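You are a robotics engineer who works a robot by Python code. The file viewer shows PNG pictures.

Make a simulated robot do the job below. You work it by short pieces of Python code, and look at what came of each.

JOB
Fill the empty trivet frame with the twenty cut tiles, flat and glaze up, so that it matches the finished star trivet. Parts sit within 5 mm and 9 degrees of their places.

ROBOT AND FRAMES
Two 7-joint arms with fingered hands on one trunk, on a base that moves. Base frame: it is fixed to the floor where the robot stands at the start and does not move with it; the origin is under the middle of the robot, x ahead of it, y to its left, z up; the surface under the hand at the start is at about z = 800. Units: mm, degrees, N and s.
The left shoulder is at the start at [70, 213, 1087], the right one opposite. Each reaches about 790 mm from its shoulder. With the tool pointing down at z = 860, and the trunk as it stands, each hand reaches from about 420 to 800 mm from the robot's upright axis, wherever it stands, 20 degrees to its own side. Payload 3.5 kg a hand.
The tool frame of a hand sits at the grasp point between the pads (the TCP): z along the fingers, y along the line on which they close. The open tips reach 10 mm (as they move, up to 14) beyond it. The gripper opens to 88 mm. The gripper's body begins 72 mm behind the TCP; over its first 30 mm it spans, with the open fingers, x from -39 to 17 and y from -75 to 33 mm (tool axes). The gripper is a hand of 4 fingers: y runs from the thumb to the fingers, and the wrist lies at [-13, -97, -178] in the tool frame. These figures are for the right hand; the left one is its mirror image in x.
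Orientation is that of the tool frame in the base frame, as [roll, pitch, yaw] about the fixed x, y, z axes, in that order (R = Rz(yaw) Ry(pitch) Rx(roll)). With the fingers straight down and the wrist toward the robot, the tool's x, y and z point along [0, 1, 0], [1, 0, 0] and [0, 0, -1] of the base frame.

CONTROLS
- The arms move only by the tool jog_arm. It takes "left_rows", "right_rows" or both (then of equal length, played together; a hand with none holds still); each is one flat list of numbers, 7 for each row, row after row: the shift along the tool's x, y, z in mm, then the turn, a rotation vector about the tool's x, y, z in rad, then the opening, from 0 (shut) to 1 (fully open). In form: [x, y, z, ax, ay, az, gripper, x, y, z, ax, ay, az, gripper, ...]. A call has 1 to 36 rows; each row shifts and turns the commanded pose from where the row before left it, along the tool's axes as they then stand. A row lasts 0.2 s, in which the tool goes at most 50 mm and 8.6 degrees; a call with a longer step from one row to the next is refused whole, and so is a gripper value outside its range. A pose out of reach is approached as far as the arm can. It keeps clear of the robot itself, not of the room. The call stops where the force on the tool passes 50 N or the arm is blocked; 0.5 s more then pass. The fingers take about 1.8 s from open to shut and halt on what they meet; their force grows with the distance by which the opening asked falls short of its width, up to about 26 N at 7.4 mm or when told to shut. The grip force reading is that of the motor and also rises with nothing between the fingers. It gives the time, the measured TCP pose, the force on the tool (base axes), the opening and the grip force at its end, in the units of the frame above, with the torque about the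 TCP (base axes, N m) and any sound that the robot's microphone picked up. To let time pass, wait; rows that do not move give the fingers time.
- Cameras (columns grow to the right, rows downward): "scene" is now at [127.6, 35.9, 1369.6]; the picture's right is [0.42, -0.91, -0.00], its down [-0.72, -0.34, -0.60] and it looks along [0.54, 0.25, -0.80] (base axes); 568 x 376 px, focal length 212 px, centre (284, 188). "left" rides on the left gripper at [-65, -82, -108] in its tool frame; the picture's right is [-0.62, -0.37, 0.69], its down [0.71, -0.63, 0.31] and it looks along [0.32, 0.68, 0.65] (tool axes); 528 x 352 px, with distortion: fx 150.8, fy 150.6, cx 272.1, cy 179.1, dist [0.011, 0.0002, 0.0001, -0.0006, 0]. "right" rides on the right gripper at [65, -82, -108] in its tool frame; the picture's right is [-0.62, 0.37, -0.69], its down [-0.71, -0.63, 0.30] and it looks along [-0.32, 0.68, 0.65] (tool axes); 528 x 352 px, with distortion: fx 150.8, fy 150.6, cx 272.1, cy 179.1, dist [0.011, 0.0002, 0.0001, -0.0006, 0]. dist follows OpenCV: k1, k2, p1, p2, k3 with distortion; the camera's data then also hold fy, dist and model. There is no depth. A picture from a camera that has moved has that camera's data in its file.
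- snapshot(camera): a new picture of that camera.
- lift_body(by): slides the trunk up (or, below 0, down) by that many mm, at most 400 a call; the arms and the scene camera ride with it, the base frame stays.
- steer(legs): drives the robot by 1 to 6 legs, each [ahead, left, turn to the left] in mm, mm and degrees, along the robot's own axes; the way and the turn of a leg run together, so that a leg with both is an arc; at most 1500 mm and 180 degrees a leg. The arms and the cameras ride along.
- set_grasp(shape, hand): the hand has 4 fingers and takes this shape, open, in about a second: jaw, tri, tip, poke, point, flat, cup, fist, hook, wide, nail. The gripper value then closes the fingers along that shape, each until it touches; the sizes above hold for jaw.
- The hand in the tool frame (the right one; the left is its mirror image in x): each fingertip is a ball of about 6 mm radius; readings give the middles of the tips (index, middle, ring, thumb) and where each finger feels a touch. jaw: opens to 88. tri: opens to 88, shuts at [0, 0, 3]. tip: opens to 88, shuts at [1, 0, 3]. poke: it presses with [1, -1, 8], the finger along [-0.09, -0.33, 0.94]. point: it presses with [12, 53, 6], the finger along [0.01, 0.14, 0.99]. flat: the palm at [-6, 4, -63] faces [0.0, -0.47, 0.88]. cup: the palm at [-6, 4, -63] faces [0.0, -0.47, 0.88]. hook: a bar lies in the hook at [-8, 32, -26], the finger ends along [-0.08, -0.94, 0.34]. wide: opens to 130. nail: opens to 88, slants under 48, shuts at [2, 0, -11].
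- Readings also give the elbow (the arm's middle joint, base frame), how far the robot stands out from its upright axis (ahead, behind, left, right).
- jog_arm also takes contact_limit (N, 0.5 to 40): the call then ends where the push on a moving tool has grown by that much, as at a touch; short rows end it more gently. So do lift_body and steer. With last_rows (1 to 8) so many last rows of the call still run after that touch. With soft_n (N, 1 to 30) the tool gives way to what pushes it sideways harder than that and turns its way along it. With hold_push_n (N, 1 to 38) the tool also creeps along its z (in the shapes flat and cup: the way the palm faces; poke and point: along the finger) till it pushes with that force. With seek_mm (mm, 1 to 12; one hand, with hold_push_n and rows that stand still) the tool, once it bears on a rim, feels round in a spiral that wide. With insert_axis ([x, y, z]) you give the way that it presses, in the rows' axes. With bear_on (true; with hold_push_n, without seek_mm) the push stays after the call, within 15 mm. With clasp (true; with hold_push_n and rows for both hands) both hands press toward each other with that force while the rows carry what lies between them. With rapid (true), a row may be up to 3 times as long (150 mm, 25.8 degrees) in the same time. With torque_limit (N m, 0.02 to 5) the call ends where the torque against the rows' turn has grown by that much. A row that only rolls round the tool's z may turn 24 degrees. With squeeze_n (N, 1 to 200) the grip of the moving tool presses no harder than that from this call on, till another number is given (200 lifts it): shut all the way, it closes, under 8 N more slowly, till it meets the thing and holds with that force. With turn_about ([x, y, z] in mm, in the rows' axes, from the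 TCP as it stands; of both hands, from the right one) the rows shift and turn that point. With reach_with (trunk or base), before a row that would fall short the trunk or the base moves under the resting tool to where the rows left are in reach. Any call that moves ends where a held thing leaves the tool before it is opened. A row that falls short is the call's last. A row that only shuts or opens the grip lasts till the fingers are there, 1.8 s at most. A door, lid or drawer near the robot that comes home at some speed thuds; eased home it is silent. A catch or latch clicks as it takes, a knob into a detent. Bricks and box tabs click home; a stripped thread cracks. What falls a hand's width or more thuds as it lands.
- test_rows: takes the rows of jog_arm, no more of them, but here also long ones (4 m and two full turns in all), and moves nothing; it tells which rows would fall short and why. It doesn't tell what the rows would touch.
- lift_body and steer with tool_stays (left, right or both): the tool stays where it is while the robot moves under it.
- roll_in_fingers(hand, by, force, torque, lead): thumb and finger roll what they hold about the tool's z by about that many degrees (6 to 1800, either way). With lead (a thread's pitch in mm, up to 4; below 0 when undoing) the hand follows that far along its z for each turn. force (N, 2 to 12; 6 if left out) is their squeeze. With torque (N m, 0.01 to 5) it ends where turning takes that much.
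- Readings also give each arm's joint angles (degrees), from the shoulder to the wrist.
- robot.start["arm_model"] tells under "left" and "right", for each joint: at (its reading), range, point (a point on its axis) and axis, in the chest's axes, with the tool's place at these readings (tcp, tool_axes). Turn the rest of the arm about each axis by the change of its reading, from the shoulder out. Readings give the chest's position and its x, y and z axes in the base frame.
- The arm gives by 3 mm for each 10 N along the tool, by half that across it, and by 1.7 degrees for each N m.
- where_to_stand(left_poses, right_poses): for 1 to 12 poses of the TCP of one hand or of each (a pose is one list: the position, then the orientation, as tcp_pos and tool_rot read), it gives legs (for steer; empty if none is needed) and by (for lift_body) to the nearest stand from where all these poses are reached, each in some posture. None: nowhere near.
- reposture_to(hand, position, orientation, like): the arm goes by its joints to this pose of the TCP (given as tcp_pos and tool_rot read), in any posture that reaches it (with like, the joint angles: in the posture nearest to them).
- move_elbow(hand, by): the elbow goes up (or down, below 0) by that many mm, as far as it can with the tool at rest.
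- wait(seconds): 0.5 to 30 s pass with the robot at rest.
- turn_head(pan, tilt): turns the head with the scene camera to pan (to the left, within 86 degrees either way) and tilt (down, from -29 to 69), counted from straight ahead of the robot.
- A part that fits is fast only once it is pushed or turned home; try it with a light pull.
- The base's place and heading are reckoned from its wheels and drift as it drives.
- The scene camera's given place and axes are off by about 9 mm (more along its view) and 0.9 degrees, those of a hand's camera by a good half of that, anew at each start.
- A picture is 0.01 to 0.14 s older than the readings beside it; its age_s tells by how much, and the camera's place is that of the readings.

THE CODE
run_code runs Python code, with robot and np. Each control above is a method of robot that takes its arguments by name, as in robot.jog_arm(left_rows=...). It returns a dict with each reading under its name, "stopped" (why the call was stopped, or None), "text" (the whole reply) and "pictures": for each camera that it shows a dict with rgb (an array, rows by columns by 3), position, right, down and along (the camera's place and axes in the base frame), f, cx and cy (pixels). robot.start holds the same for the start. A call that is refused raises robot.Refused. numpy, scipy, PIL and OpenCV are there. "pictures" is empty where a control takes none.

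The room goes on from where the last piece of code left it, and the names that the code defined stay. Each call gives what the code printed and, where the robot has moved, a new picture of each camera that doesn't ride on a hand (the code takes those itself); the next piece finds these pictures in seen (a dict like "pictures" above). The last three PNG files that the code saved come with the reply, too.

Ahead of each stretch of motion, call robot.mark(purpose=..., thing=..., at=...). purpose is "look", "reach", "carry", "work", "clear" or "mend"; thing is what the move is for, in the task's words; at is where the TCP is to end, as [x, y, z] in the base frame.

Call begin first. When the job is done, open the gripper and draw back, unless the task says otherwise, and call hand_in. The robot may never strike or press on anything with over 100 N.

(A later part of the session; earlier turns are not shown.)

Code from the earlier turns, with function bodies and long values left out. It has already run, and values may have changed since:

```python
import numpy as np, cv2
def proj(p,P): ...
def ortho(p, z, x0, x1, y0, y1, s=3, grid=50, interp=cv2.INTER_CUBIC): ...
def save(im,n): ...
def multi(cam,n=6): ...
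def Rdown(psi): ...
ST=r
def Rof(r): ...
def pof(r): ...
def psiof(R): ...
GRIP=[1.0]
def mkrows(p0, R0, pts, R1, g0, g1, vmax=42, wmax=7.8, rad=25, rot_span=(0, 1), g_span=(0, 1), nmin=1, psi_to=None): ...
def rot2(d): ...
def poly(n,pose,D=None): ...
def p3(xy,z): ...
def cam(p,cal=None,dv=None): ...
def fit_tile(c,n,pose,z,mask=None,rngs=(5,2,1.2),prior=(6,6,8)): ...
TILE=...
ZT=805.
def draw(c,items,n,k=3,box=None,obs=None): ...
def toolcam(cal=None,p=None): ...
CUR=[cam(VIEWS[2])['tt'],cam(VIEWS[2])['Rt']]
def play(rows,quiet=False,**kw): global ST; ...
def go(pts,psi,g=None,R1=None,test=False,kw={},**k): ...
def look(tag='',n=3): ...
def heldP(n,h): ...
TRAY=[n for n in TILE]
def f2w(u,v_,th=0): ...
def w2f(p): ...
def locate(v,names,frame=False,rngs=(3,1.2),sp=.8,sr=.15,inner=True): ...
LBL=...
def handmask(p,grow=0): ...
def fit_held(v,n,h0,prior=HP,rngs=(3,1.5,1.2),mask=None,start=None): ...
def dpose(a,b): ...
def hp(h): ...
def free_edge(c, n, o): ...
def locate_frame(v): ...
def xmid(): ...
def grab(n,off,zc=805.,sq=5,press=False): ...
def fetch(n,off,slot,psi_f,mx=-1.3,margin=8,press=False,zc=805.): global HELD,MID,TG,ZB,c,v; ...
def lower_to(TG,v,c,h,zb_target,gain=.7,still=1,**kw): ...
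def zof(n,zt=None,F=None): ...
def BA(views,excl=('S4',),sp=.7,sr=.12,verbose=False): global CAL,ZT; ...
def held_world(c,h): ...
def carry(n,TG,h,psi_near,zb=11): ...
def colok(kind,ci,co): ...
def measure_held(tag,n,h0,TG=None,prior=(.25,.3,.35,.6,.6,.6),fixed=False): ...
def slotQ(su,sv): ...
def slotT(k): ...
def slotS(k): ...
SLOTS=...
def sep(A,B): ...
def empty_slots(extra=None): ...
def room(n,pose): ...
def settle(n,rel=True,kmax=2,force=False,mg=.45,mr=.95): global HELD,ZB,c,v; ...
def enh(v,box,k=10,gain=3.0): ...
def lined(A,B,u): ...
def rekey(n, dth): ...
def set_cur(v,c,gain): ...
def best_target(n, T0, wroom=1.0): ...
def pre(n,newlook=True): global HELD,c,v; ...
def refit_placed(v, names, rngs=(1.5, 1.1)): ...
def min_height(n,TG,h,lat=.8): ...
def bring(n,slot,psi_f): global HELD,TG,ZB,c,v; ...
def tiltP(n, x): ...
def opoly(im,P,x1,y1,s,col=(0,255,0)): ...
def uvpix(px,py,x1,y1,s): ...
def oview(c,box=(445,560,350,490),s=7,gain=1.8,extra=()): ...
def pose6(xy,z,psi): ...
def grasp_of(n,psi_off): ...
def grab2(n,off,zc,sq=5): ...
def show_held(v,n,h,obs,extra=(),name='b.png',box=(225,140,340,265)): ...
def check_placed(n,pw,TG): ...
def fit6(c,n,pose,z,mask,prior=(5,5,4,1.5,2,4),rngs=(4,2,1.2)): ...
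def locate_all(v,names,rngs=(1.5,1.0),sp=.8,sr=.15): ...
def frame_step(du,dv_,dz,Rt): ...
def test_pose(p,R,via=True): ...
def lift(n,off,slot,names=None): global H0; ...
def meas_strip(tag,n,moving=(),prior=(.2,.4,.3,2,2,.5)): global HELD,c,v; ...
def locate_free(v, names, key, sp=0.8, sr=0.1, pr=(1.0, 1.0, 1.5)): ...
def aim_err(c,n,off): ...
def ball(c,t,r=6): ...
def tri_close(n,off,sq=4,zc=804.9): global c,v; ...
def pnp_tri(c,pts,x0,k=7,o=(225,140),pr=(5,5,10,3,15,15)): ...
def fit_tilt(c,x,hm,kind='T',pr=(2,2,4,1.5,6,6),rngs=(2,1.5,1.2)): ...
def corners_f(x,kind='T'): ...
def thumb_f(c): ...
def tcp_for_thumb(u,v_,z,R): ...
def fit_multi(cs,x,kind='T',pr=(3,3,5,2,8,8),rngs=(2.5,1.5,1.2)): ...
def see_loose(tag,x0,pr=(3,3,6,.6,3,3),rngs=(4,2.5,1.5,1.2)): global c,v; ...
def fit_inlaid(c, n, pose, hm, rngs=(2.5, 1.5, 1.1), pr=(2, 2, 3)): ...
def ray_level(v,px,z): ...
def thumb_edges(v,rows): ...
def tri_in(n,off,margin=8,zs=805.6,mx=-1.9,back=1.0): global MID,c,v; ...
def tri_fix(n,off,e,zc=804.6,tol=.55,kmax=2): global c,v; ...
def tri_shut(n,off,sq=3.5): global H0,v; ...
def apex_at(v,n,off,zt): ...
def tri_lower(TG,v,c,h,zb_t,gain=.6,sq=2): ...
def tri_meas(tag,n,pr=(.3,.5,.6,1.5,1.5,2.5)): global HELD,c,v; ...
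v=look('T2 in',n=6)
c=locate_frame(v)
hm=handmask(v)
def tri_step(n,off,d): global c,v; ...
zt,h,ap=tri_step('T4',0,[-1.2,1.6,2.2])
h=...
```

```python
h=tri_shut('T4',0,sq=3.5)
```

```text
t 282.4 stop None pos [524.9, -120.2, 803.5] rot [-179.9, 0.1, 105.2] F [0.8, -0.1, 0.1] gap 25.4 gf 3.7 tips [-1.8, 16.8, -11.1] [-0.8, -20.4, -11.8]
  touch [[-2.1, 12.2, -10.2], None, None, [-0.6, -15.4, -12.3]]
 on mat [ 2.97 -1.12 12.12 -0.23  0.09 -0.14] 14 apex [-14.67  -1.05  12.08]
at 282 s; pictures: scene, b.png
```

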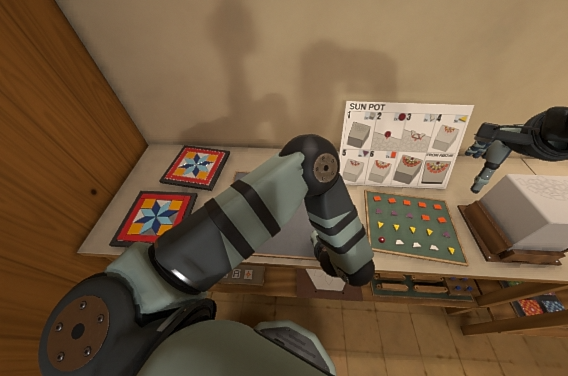

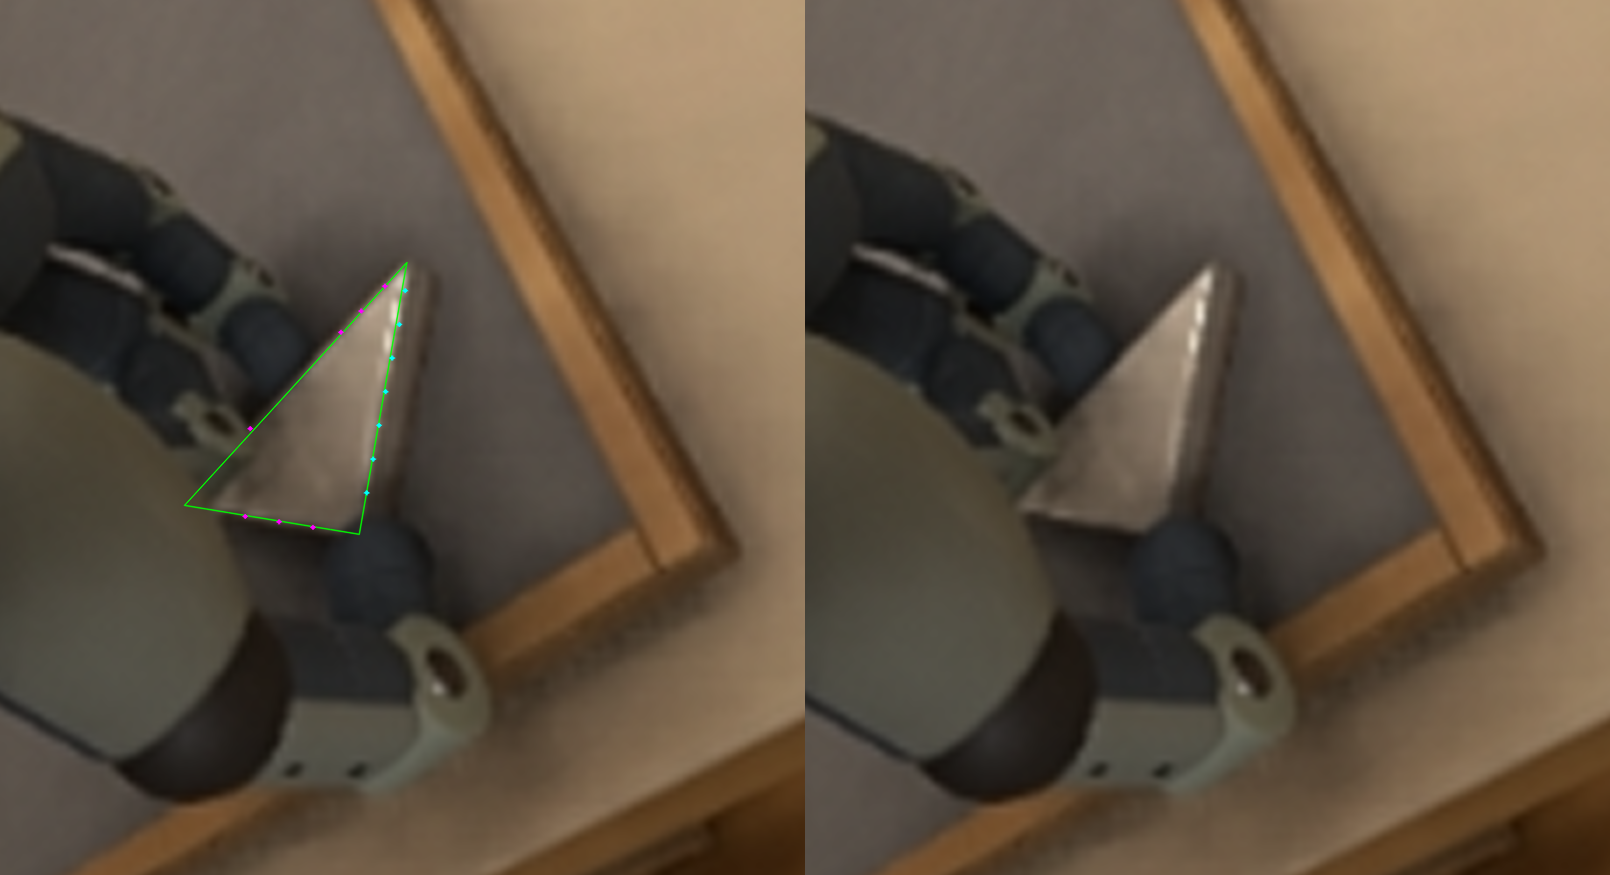

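```python
h_mat=h.copy()
v,c,HELD=lift('T4',0,f2w(*SLOTS['Tt3'])); print('apex',heldP('T4',HELD)[2].round(2))
```

```text
t 283.4 stop None pos [524.5, -119.6, 819.6] rot [-179.9, 0.1, 105.4] F [-0.5, -0.5, 0.3] gap 24.0 gf 2.8 tips [-1.8, 16.8, -11.1] [-1.0, -18.6, -12.1]
  touch [[-2.0, 12.9, -11.0], None, None, [0.4, -14.5, -12.6]]
 held [ 3.69 -0.71 11.84 -0.62  0.87  0.01] sd [0.38 0.38 0.59 1.15 1.27 1.26 0.21] 12
apex [-13.96  -0.52  11.84]
at 283 s; pictures: scene, a.png
```

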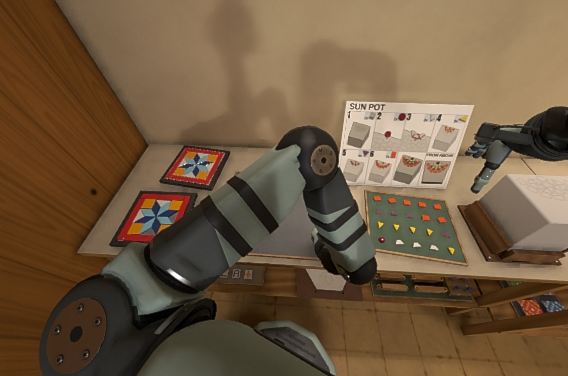

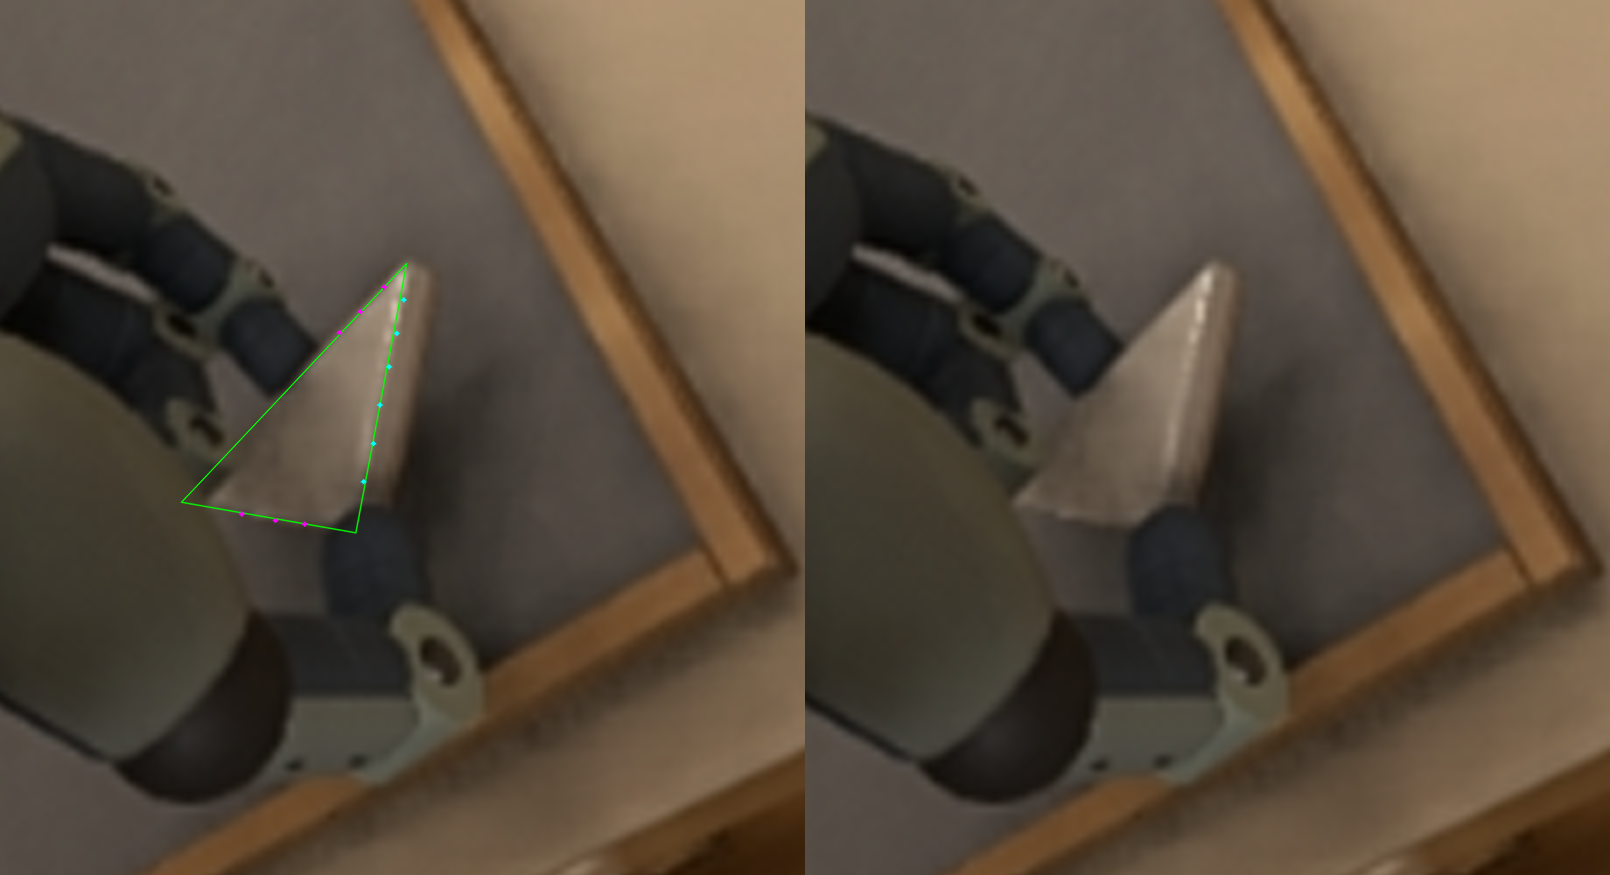

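```python
HELD=np.array([3.6,-.8,12.0,-.55,.5,0.])
bring('T4',np.array([.4,-58.95,269.8]),-90); print('apex',heldP('T4',HELD)[2].round(2))
```

```text
release height (8.2, 'index S4p') psi -82.57157737996194
t 286.7 stop stopped in row 13 (left hand): the held thing left the tool; the commanded pose is now the measured one pos [536.3, 213.1, 844.3] rot [-179.9, -0.2, 38.2] F [-0.1, -0.4, -0.7] gap 13.6 gf 0.1 tips [-2.0, 11.2, -10.6] [-2.6, -13.9, -11.9]
  rows 17 ztr 845 bow 0 q [159.9, 59.0, -39.7, 125.0, -12.7, -3.3, -99.6] elbow [375.9, 371.2, 1285.2]
Traceback (most recent call last):
  File "code146", line 2, in <module>
    bring('T4',np.array([.4,-58.95,269.8]),-90); print('apex',heldP('T4',HELD)[2].round(2))
    ~~~~~^^^^^^^^^^^^^^^^^^^^^^^^^^^^^^^^^^^^^^
  File "code68", line 21, in bring
    TG=carry(n,T,HELD,psi_f+FR['th'],zb=max(ZB+5,12.5))
  File "code47", line 11, in carry
    travel(xy,z,psi,vmax=42,rot_span=(.04,.92))
    ~~~~~~^^^^^^^^^^^^^^^^^^^^^^^^^^^^^^^^^^^^^
  File "code38", line 12, in travel
    if r['stopped']: raise RuntimeError(r['stopped'])
                     ^^^^^^^^^^^^^^^^^^^^^^^^^^^^^^^^
RuntimeError: stopped in row 13 (left hand): the held thing left the tool; the commanded pose is now the measured one
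at 287 s; pictures: scene
```

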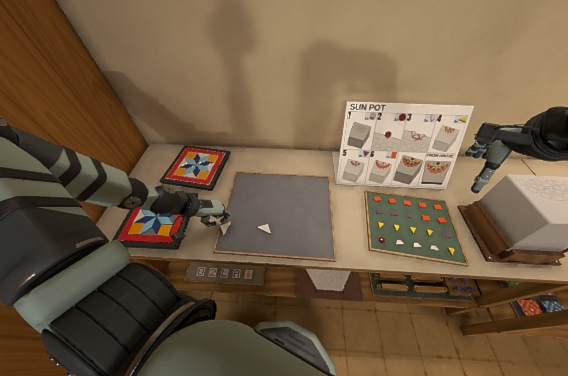

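```python
print(ST['text'][:900])
v=look('T4 fell',n=6); v['dv']=np.zeros(6); c=cam(v)
save(cv2.resize(np.clip(255*(v['rgb']*1.5/255.)**.8,0,255).astype(np.uint8),None,fx=3.5,fy=3.5,interpolation=cv2.INTER_CUBIC),'a.png')
sc=multi('scene',8); save(cv2.resize(sc['rgb'][190:265,180:290],None,fx=12,fy=12,interpolation=cv2.INTER_CUBIC),'b.png')
o1=ortho(c,ZT,470,620,130,290,s=7,grid=10); save(np.clip(255*(o1*1.6/255.)**.8,0,255).astype(np.uint8),'c.png')
```

```text
clock: 286.7
left_tcp_pos: [536.3, 213.1, 844.3]
left_tool_rot: [-179.9, -0.2, 38.2]
left_ft_force: [-0.1, -0.4, -0.7]
left_wrist_torque: [0.02, -0.03, 0.01]
left_finger_gap: 13.6
left_gripper_force: 0.1
left_shape: nail
left_fingertips: [[-2.0, 11.2, -10.6], [6.7, -2.2, -40.4], [21.0, -5.9, -46.4], [-2.6, -13.9, -11.9]]
left_joint angles: [159.9, 59.0, -39.7, 125.0, -12.7, -3.3, -99.6]
left_elbow: [375.9, 371.2, 1285.2]
right_tcp_pos: [575.6, -350.0, 1160.1]
right_tool_rot: [-179.9, 0.1, 74.6]
right_ft_force: [-0.2, -0.5, 0.0]
right_wrist_torque: [-0.02, 0.02, 0.02]
right_finger_gap: 87.5
right_gripper_force: 0.0
right_shape: jaw
right_fingertips: [[4.4, 49.6, 2.4], [-9.0, 49.1, 2.6], [-22.9, 50.2, -0.4], [-0.4, -50.6, 0.7]]
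right_joint angles: [169.9, -10.9, -5.2, 107.6, -12.4, -24.8, 9.7]
right_elbow: [219.0, -242.7, 1447.8]
left joints allow a turn about the tool's z of: [150.0, -50.
at 287 s; pictures: a.png, b.png, c.png
```

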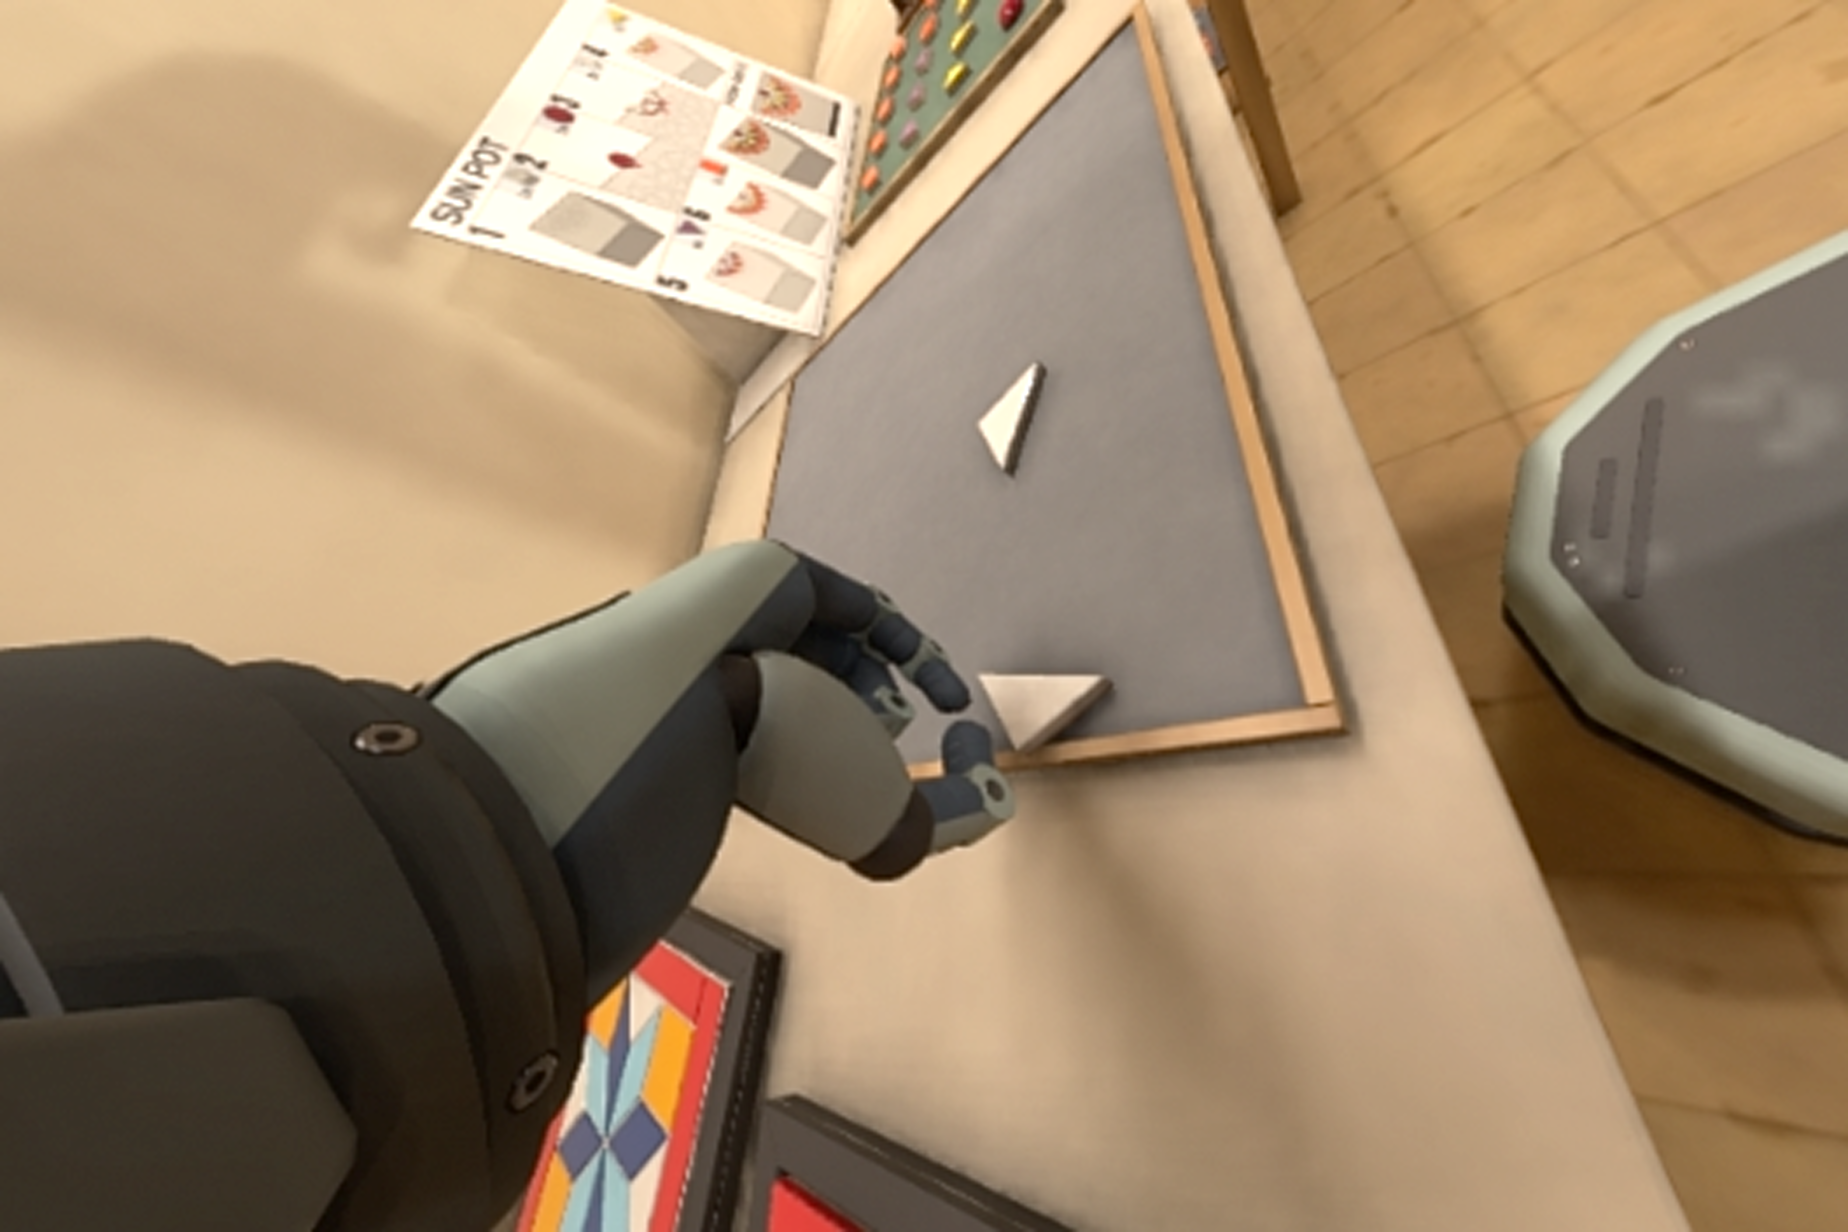

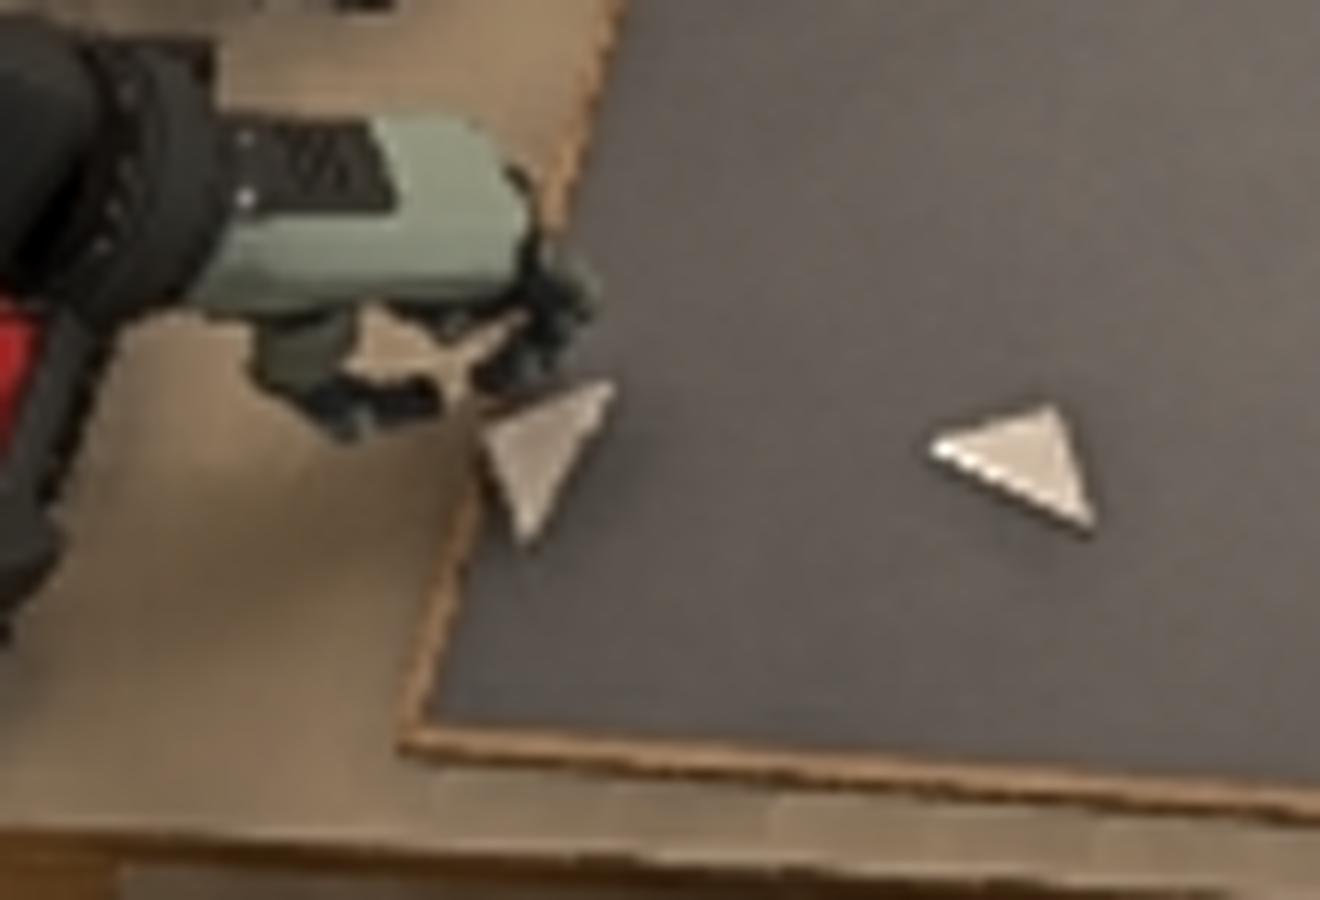

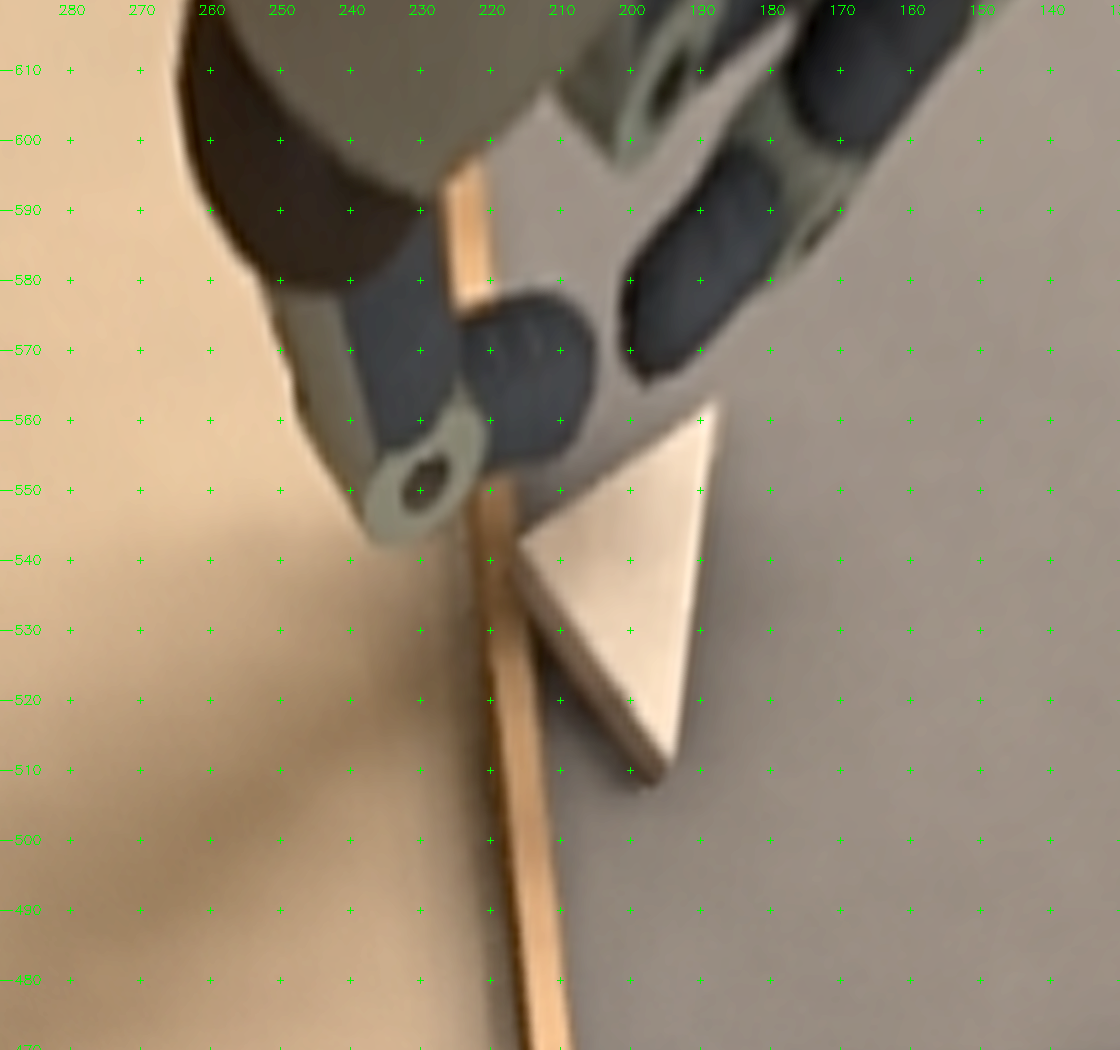

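```python
pose,obs,sd=fit_tile(c,'T4',np.array([538.5,199.,-97]),ZT,handmask(v),rngs=(4,2,1.2)); print(pose.round(2),sd.round(2),len(obs))
TILE['T4']=pose; TRAY.append('T4')
robot.mark(purpose='mend',thing=LBL['T'],at=[float(a) for a in ST['left_tcp_pos']])
ST=robot.set_grasp(shape='tri',hand='left'); GRIP[0]=1.0
print(ST['left_fingertips'],ST['left_finger_gap'],ST['left_tcp_pos'],ST['left_tool_rot'])
CUR[:]=[pof(ST),Rof(ST)]
v=look('tri open',n=3); save(cv2.resize(np.clip(255*(v['rgb']*1.5/255.)**.8,0,255).astype(np.uint8),None,fx=3.5,fy=3.5,interpolation=cv2.INTER_CUBIC),'a.png')
p=robot.snapshot(camera='right'); p=p['pictures']['right'] if 'pictures' in p else p; save(cv2.resize(p['rgb'],None,fx=2,fy=2),'b.png')
```

```text
[539.21 199.09 -98.26] [0.23 0.18 0.79 0.26] 8
[[-5.3, 47.0, 2.3], [6.8, 42.8, 3.9], [21.0, -5.9, -46.4], [-1.7, -47.6, 2.6]] 78.7 [536.6, 213.0, 843.8] [-179.9, -0.1, 38.2]
at 288 s; pictures: scene, a.png, b.png
```

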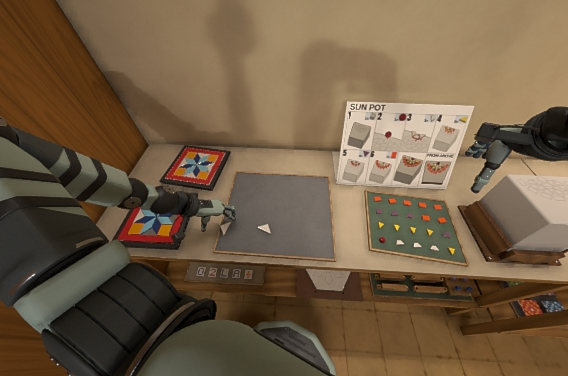

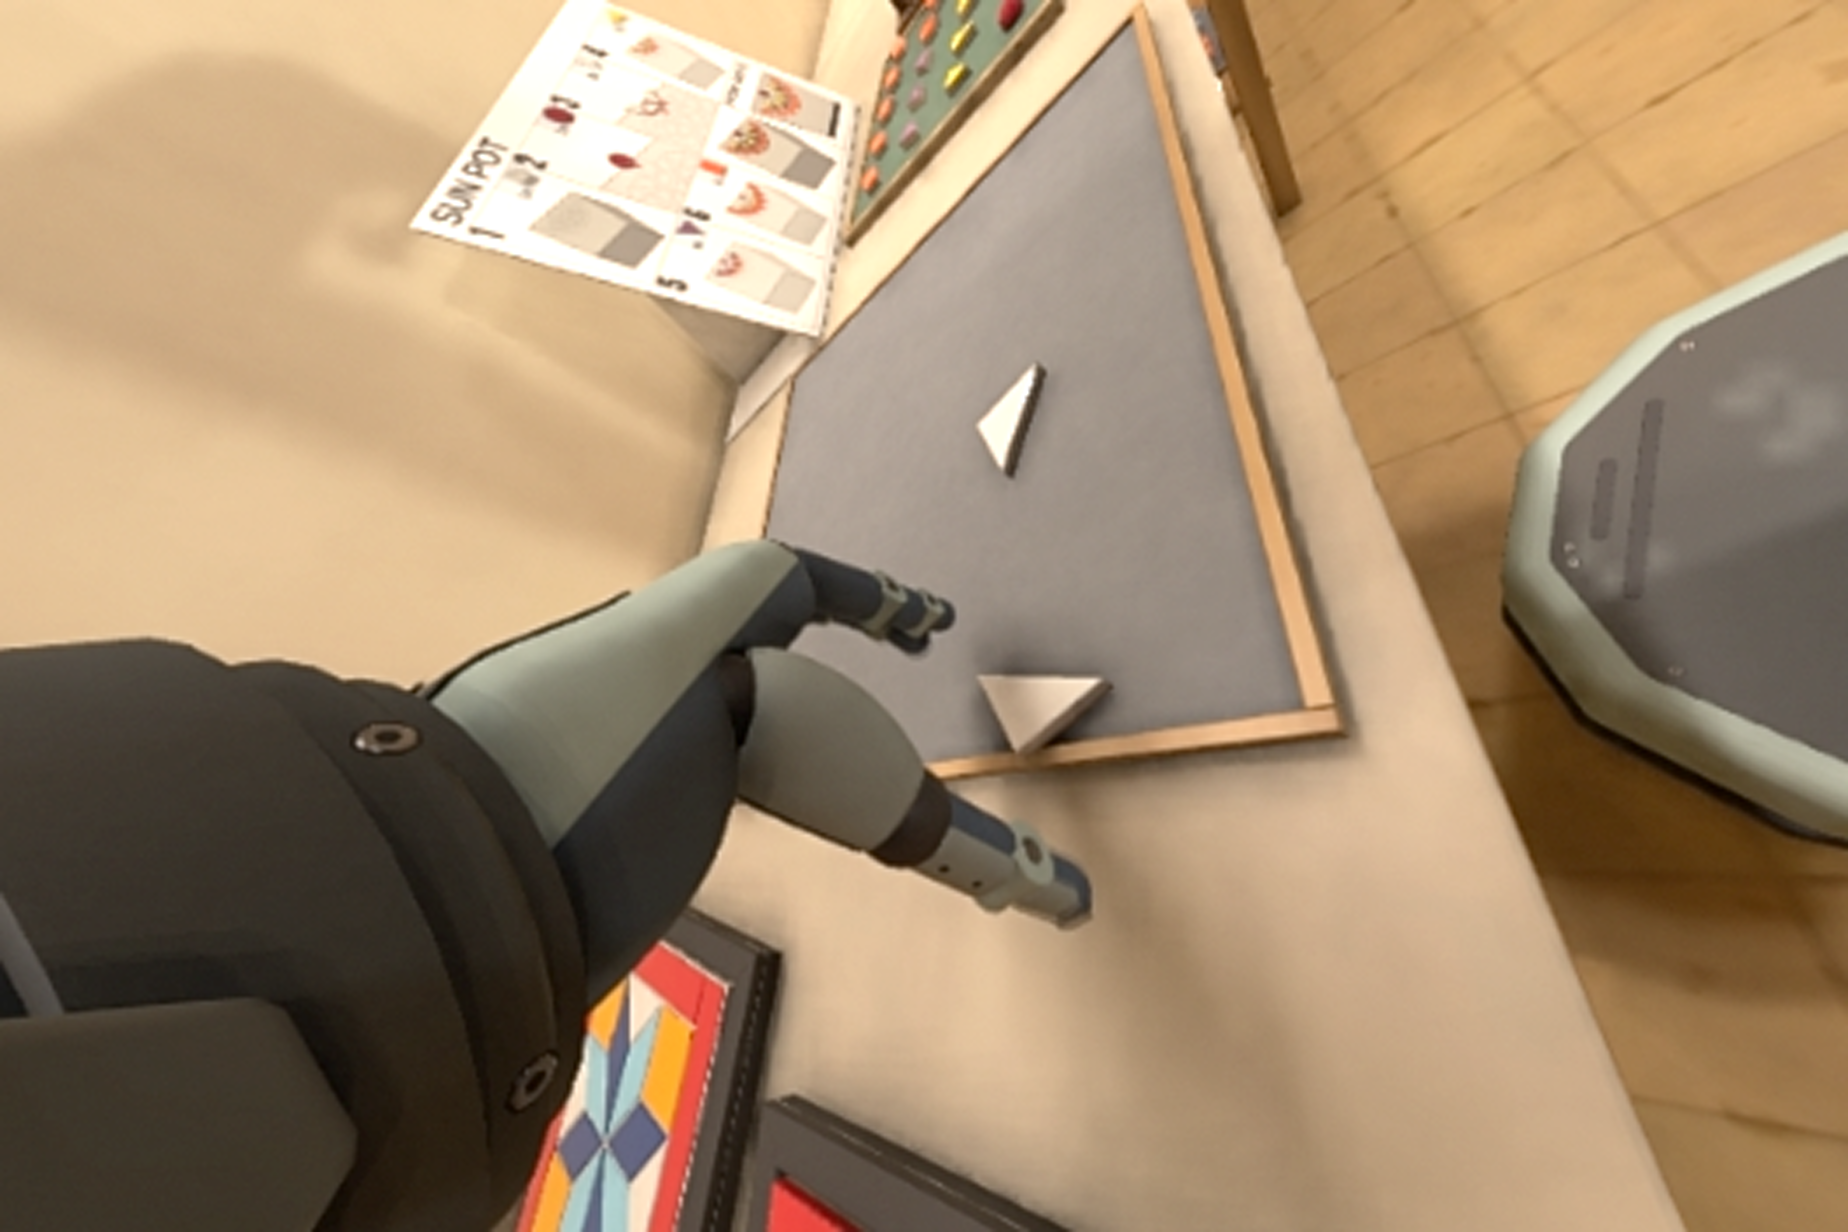

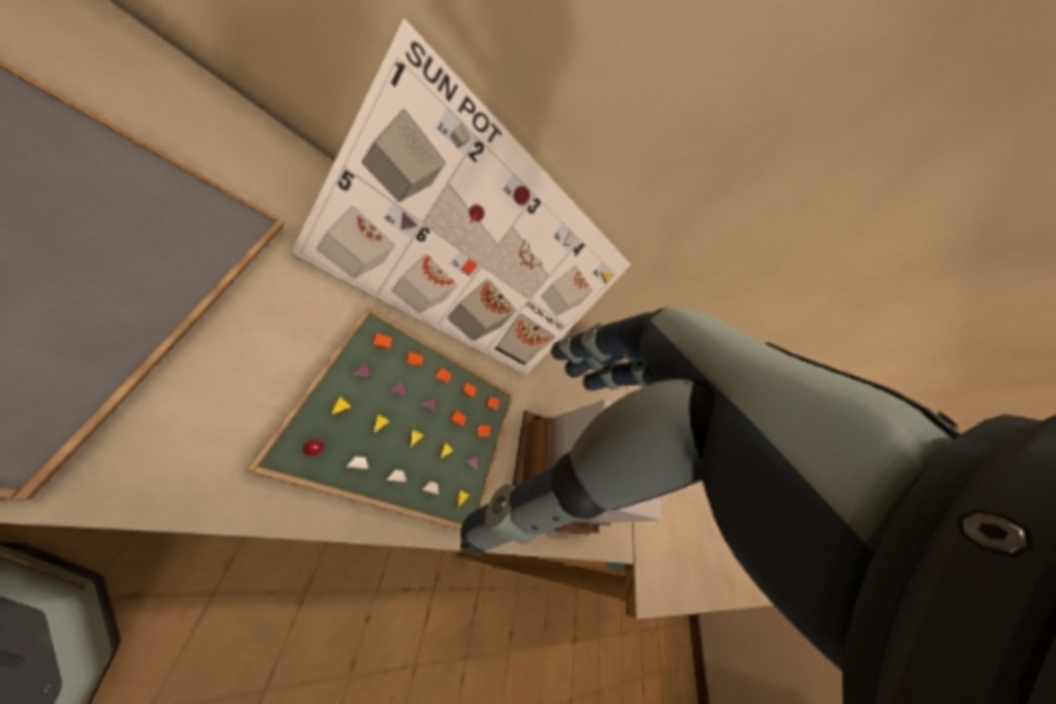

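```python
_handmask_nail=handmask
def handmask(p,grow=0):
    if 'tips' not in p or p['tips'][1][2]<-20: return _handmask_nail(p,grow)
    m=np.zeros(p['rgb'].shape[:2],np.uint8)
    pg=np.array([(0,183),(45,180),(62,187),(80,187),(118,195),(128,189),(178,167),(205,154),(219,152),(234,156),(248,163),(250,185),(250,194),(256,204),(258,211),(265,222),(271,232),(268,247),(260,253),(250,255),(241,251),(211,232),(208,251),(196,271),(170,291),(166,313),(142,352),(0,352)],np.int32)
    cv2.fillPoly(m,[pg],1); pc=toolcam(None,p); I=lambda a:tuple(int(round(x)) for x in a)
    cv2.line(m,(243,170),I(proj(pc,p['tips'][0])),1,13); cv2.line(m,(238,180),I(proj(pc,p['tips'][1])),1,12)
    cv2.line(m,(262,236),I(proj(pc,p['tips'][3])),1,17)
    if grow: m=cv2.dilate(m,np.ones((2*grow+1,2*grow+1),np.uint8))
    return m
TRI=np.array([-2.7,.5])     # where the centroid is to sit (forward, left) under the hand
def tri_pose(n):
    psi=(TILE[n][2]-180+180)%360-180; return TILE[n][:2]-rot2(psi)@TRI,psi
xy,psi=tri_pose('T3'); print(xy,psi)
robot.mark(purpose='reach',thing=LBL['T'],at=[float(xy[0]),float(xy[1]),818.])
r=go([[xy[0],xy[1]+25,844],[xy[0],xy[1],834]],psi,g=33/88,rot_span=(0,.9),g_span=(0,.7),vmax=30); print(r['left_fingertips'],r['left_joint angles'])
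v=look('T3 tri',n=4); v['dv']=np.zeros(6); c=locate(v,['T3'],rngs=(5,2,1.2),sp=.8,sr=.1); c=locate_free(v,TRAY,'T3')
xy,psi=tri_pose('T3'); print('off aim',(rot2(-psi)@(c['tt'][:2]-xy)).round(2),c['tt'][2],psiof(c['Rt'])-psi)
im=draw(c,[p3(poly('T3',TILE['T3']),ZT)]+[ball(c,t) for t in v['tips'][[0,1,3]]],None,9,(225,150,330,265))
hm=cv2.resize(handmask(v),None,fx=9,fy=9,interpolation=cv2.INTER_NEAREST)[150*9:265*9,225*9:330*9]
im=np.clip(255*(im*1.8/255.)**.75,0,255).astype(np.uint8); im2=im.copy(); im2[hm>0]=(im2[hm>0]*.6+[90,0,0]).astype(np.uint8); save(np.hstack([im,im2]),'a.png')
```

```text
[560.69561821  66.65791308] -17.46367268496266
t 290.1 stop None pos [561.4, 65.9, 832.7] rot [-179.9, 0.1, 72.8] F [0.3, -0.2, -0.2] gap 35.1 gf 0.1 tips [-6.2, 21.9, 3.0] [-0.4, -25.1, 3.5]
[[-6.2, 21.9, 3.0], [7.0, 21.5, 2.7], [21.1, -6.9, -46.0], [-0.4, -25.1, 3.5]] [122.6, 35.0, 11.9, 135.4, 12.5, 47.7, -27.7]
 loc T3 tri dv [-0.58  0.22 -0.17  0.   -0.   -0.01] sd [0.52 0.24 0.63] rms 0.31 n 7 | tcp [560.32  65.4  833.59] psi -17.3 vs cmd [-0.37 -1.26 -0.41]
 free loc dv [-0.74  0.26  0.05 -0.01  0.01  0.02] sd [0.71 0.6  0.58] tcp [560.17  65.44 833.81] {'T3': array([0.02, 0.17, 0.45]), 'T4': array([ 1.25, -0.62, -0.  ])}
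off aim [-0.12 -1.51] 833.8067936839533 -0.2627786438972173
at 290 s; pictures: scene, a.png
```

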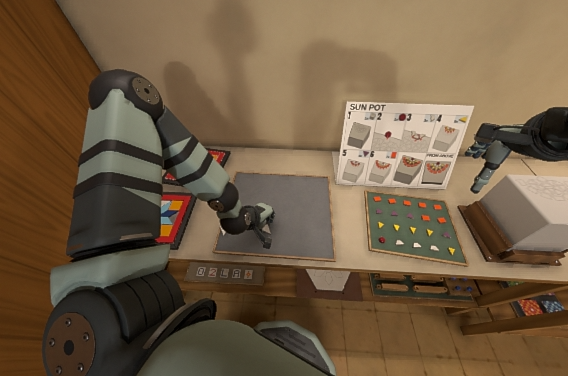

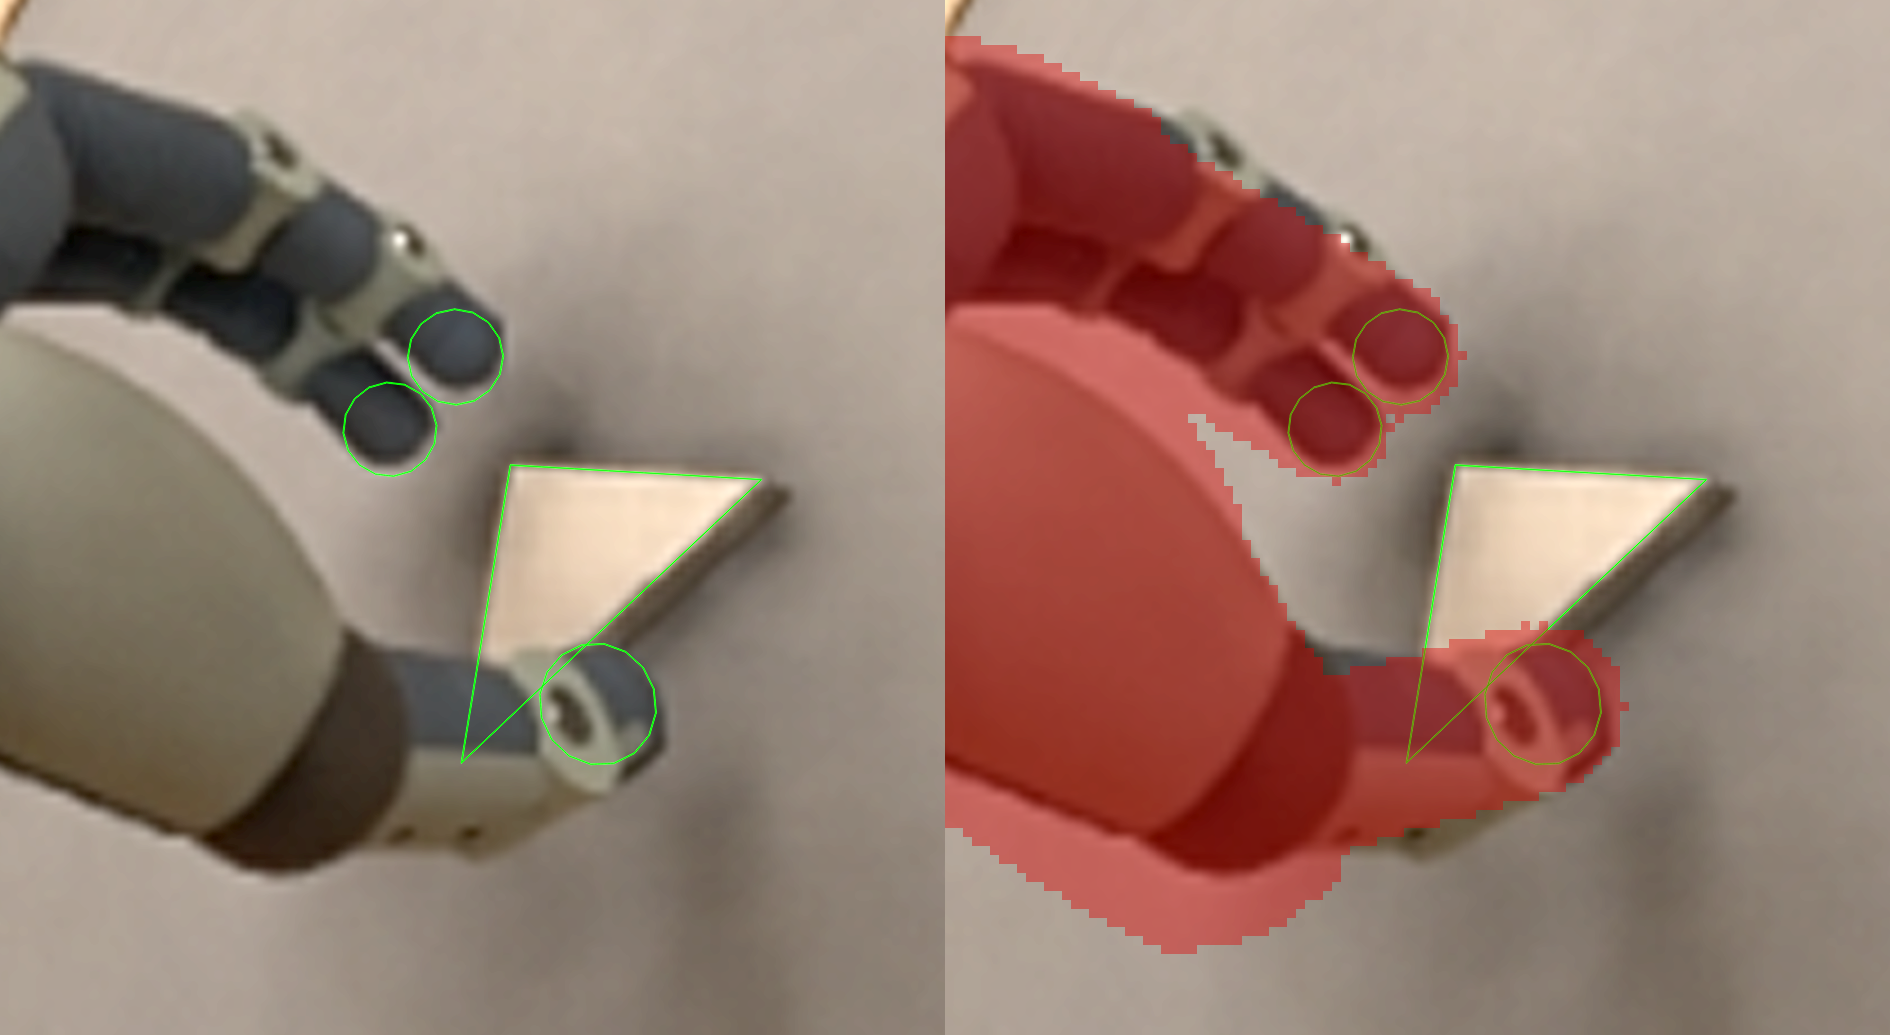

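```python
TRI=np.array([-3.9,.3])
def tri3_grab(n,sq=5):
    global v
    set_cur(v,c,.8); g=GRIP[0]; xy,psi=tri_pose(n)
    rows=mkrows(CUR[0],CUR[1],[[xy[0],xy[1],827.5],[xy[0],xy[1],818.4]],Rdown(psi),g,g,vmax=6,rad=3,rot_span=(0,.5))
    r=play(rows); print(r.get('left_touch'))
    r=play([[0,0,0,0,0,0,g]]*2+[[0,0,0,0,0,0,0]]*2,hold_push_n=2.,squeeze_n=sq); CUR[0]=np.r_[xy,r['left_tcp_pos'][2]-.3]; print('  touch',r.get('left_touch'),r['left_fingertips'])
    v=look(n+' shut'); H=np.array([TRI[0],TRI[1],-1.8,180,0,0])
    h,obs,sd=fit_held(v,n,H,prior=(2,2,.6,6,1,1),rngs=(4,2,1.5)); print(' on mat',h.round(2),None if sd is None else sd.round(2),len(obs)); show_held(v,n,h,obs); return h
h_mat=tri3_grab('T3')
```

```text
t 291.4 stop None pos [563.2, 68.0, 817.8] rot [179.9, -0.2, 73.1] F [0.8, 0.1, -1.1] gap 33.0 gf 0.2 tips [-6.2, 21.9, 3.0] [0.0, -23.6, 2.3]
None
t 292.9 stop None pos [563.0, 67.9, 817.7] rot [-180.0, -0.1, 73.1] F [-2.0, 0.3, 3.5] gap 15.4 gf 5.3 tips [-7.9, 12.0, 4.1] [-0.5, -19.1, 3.0]
  touch [[-4.0, 9.3, 4.8], [3.7, 9.1, 3.4], None, [-1.7, -20.0, 7.8]] [[-7.9, 12.0, 4.1], [7.1, 12.8, 4.5], [20.9, -5.5, -46.7], [-0.5, -19.1, 3.0]]
 on mat [ -5.25  -0.27  -2.02 179.36   0.34  -0.27] [0.52 0.35 0.58 1.2  0.88 0.95 0.09] 8
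at 293 s; pictures: scene, b.png
```

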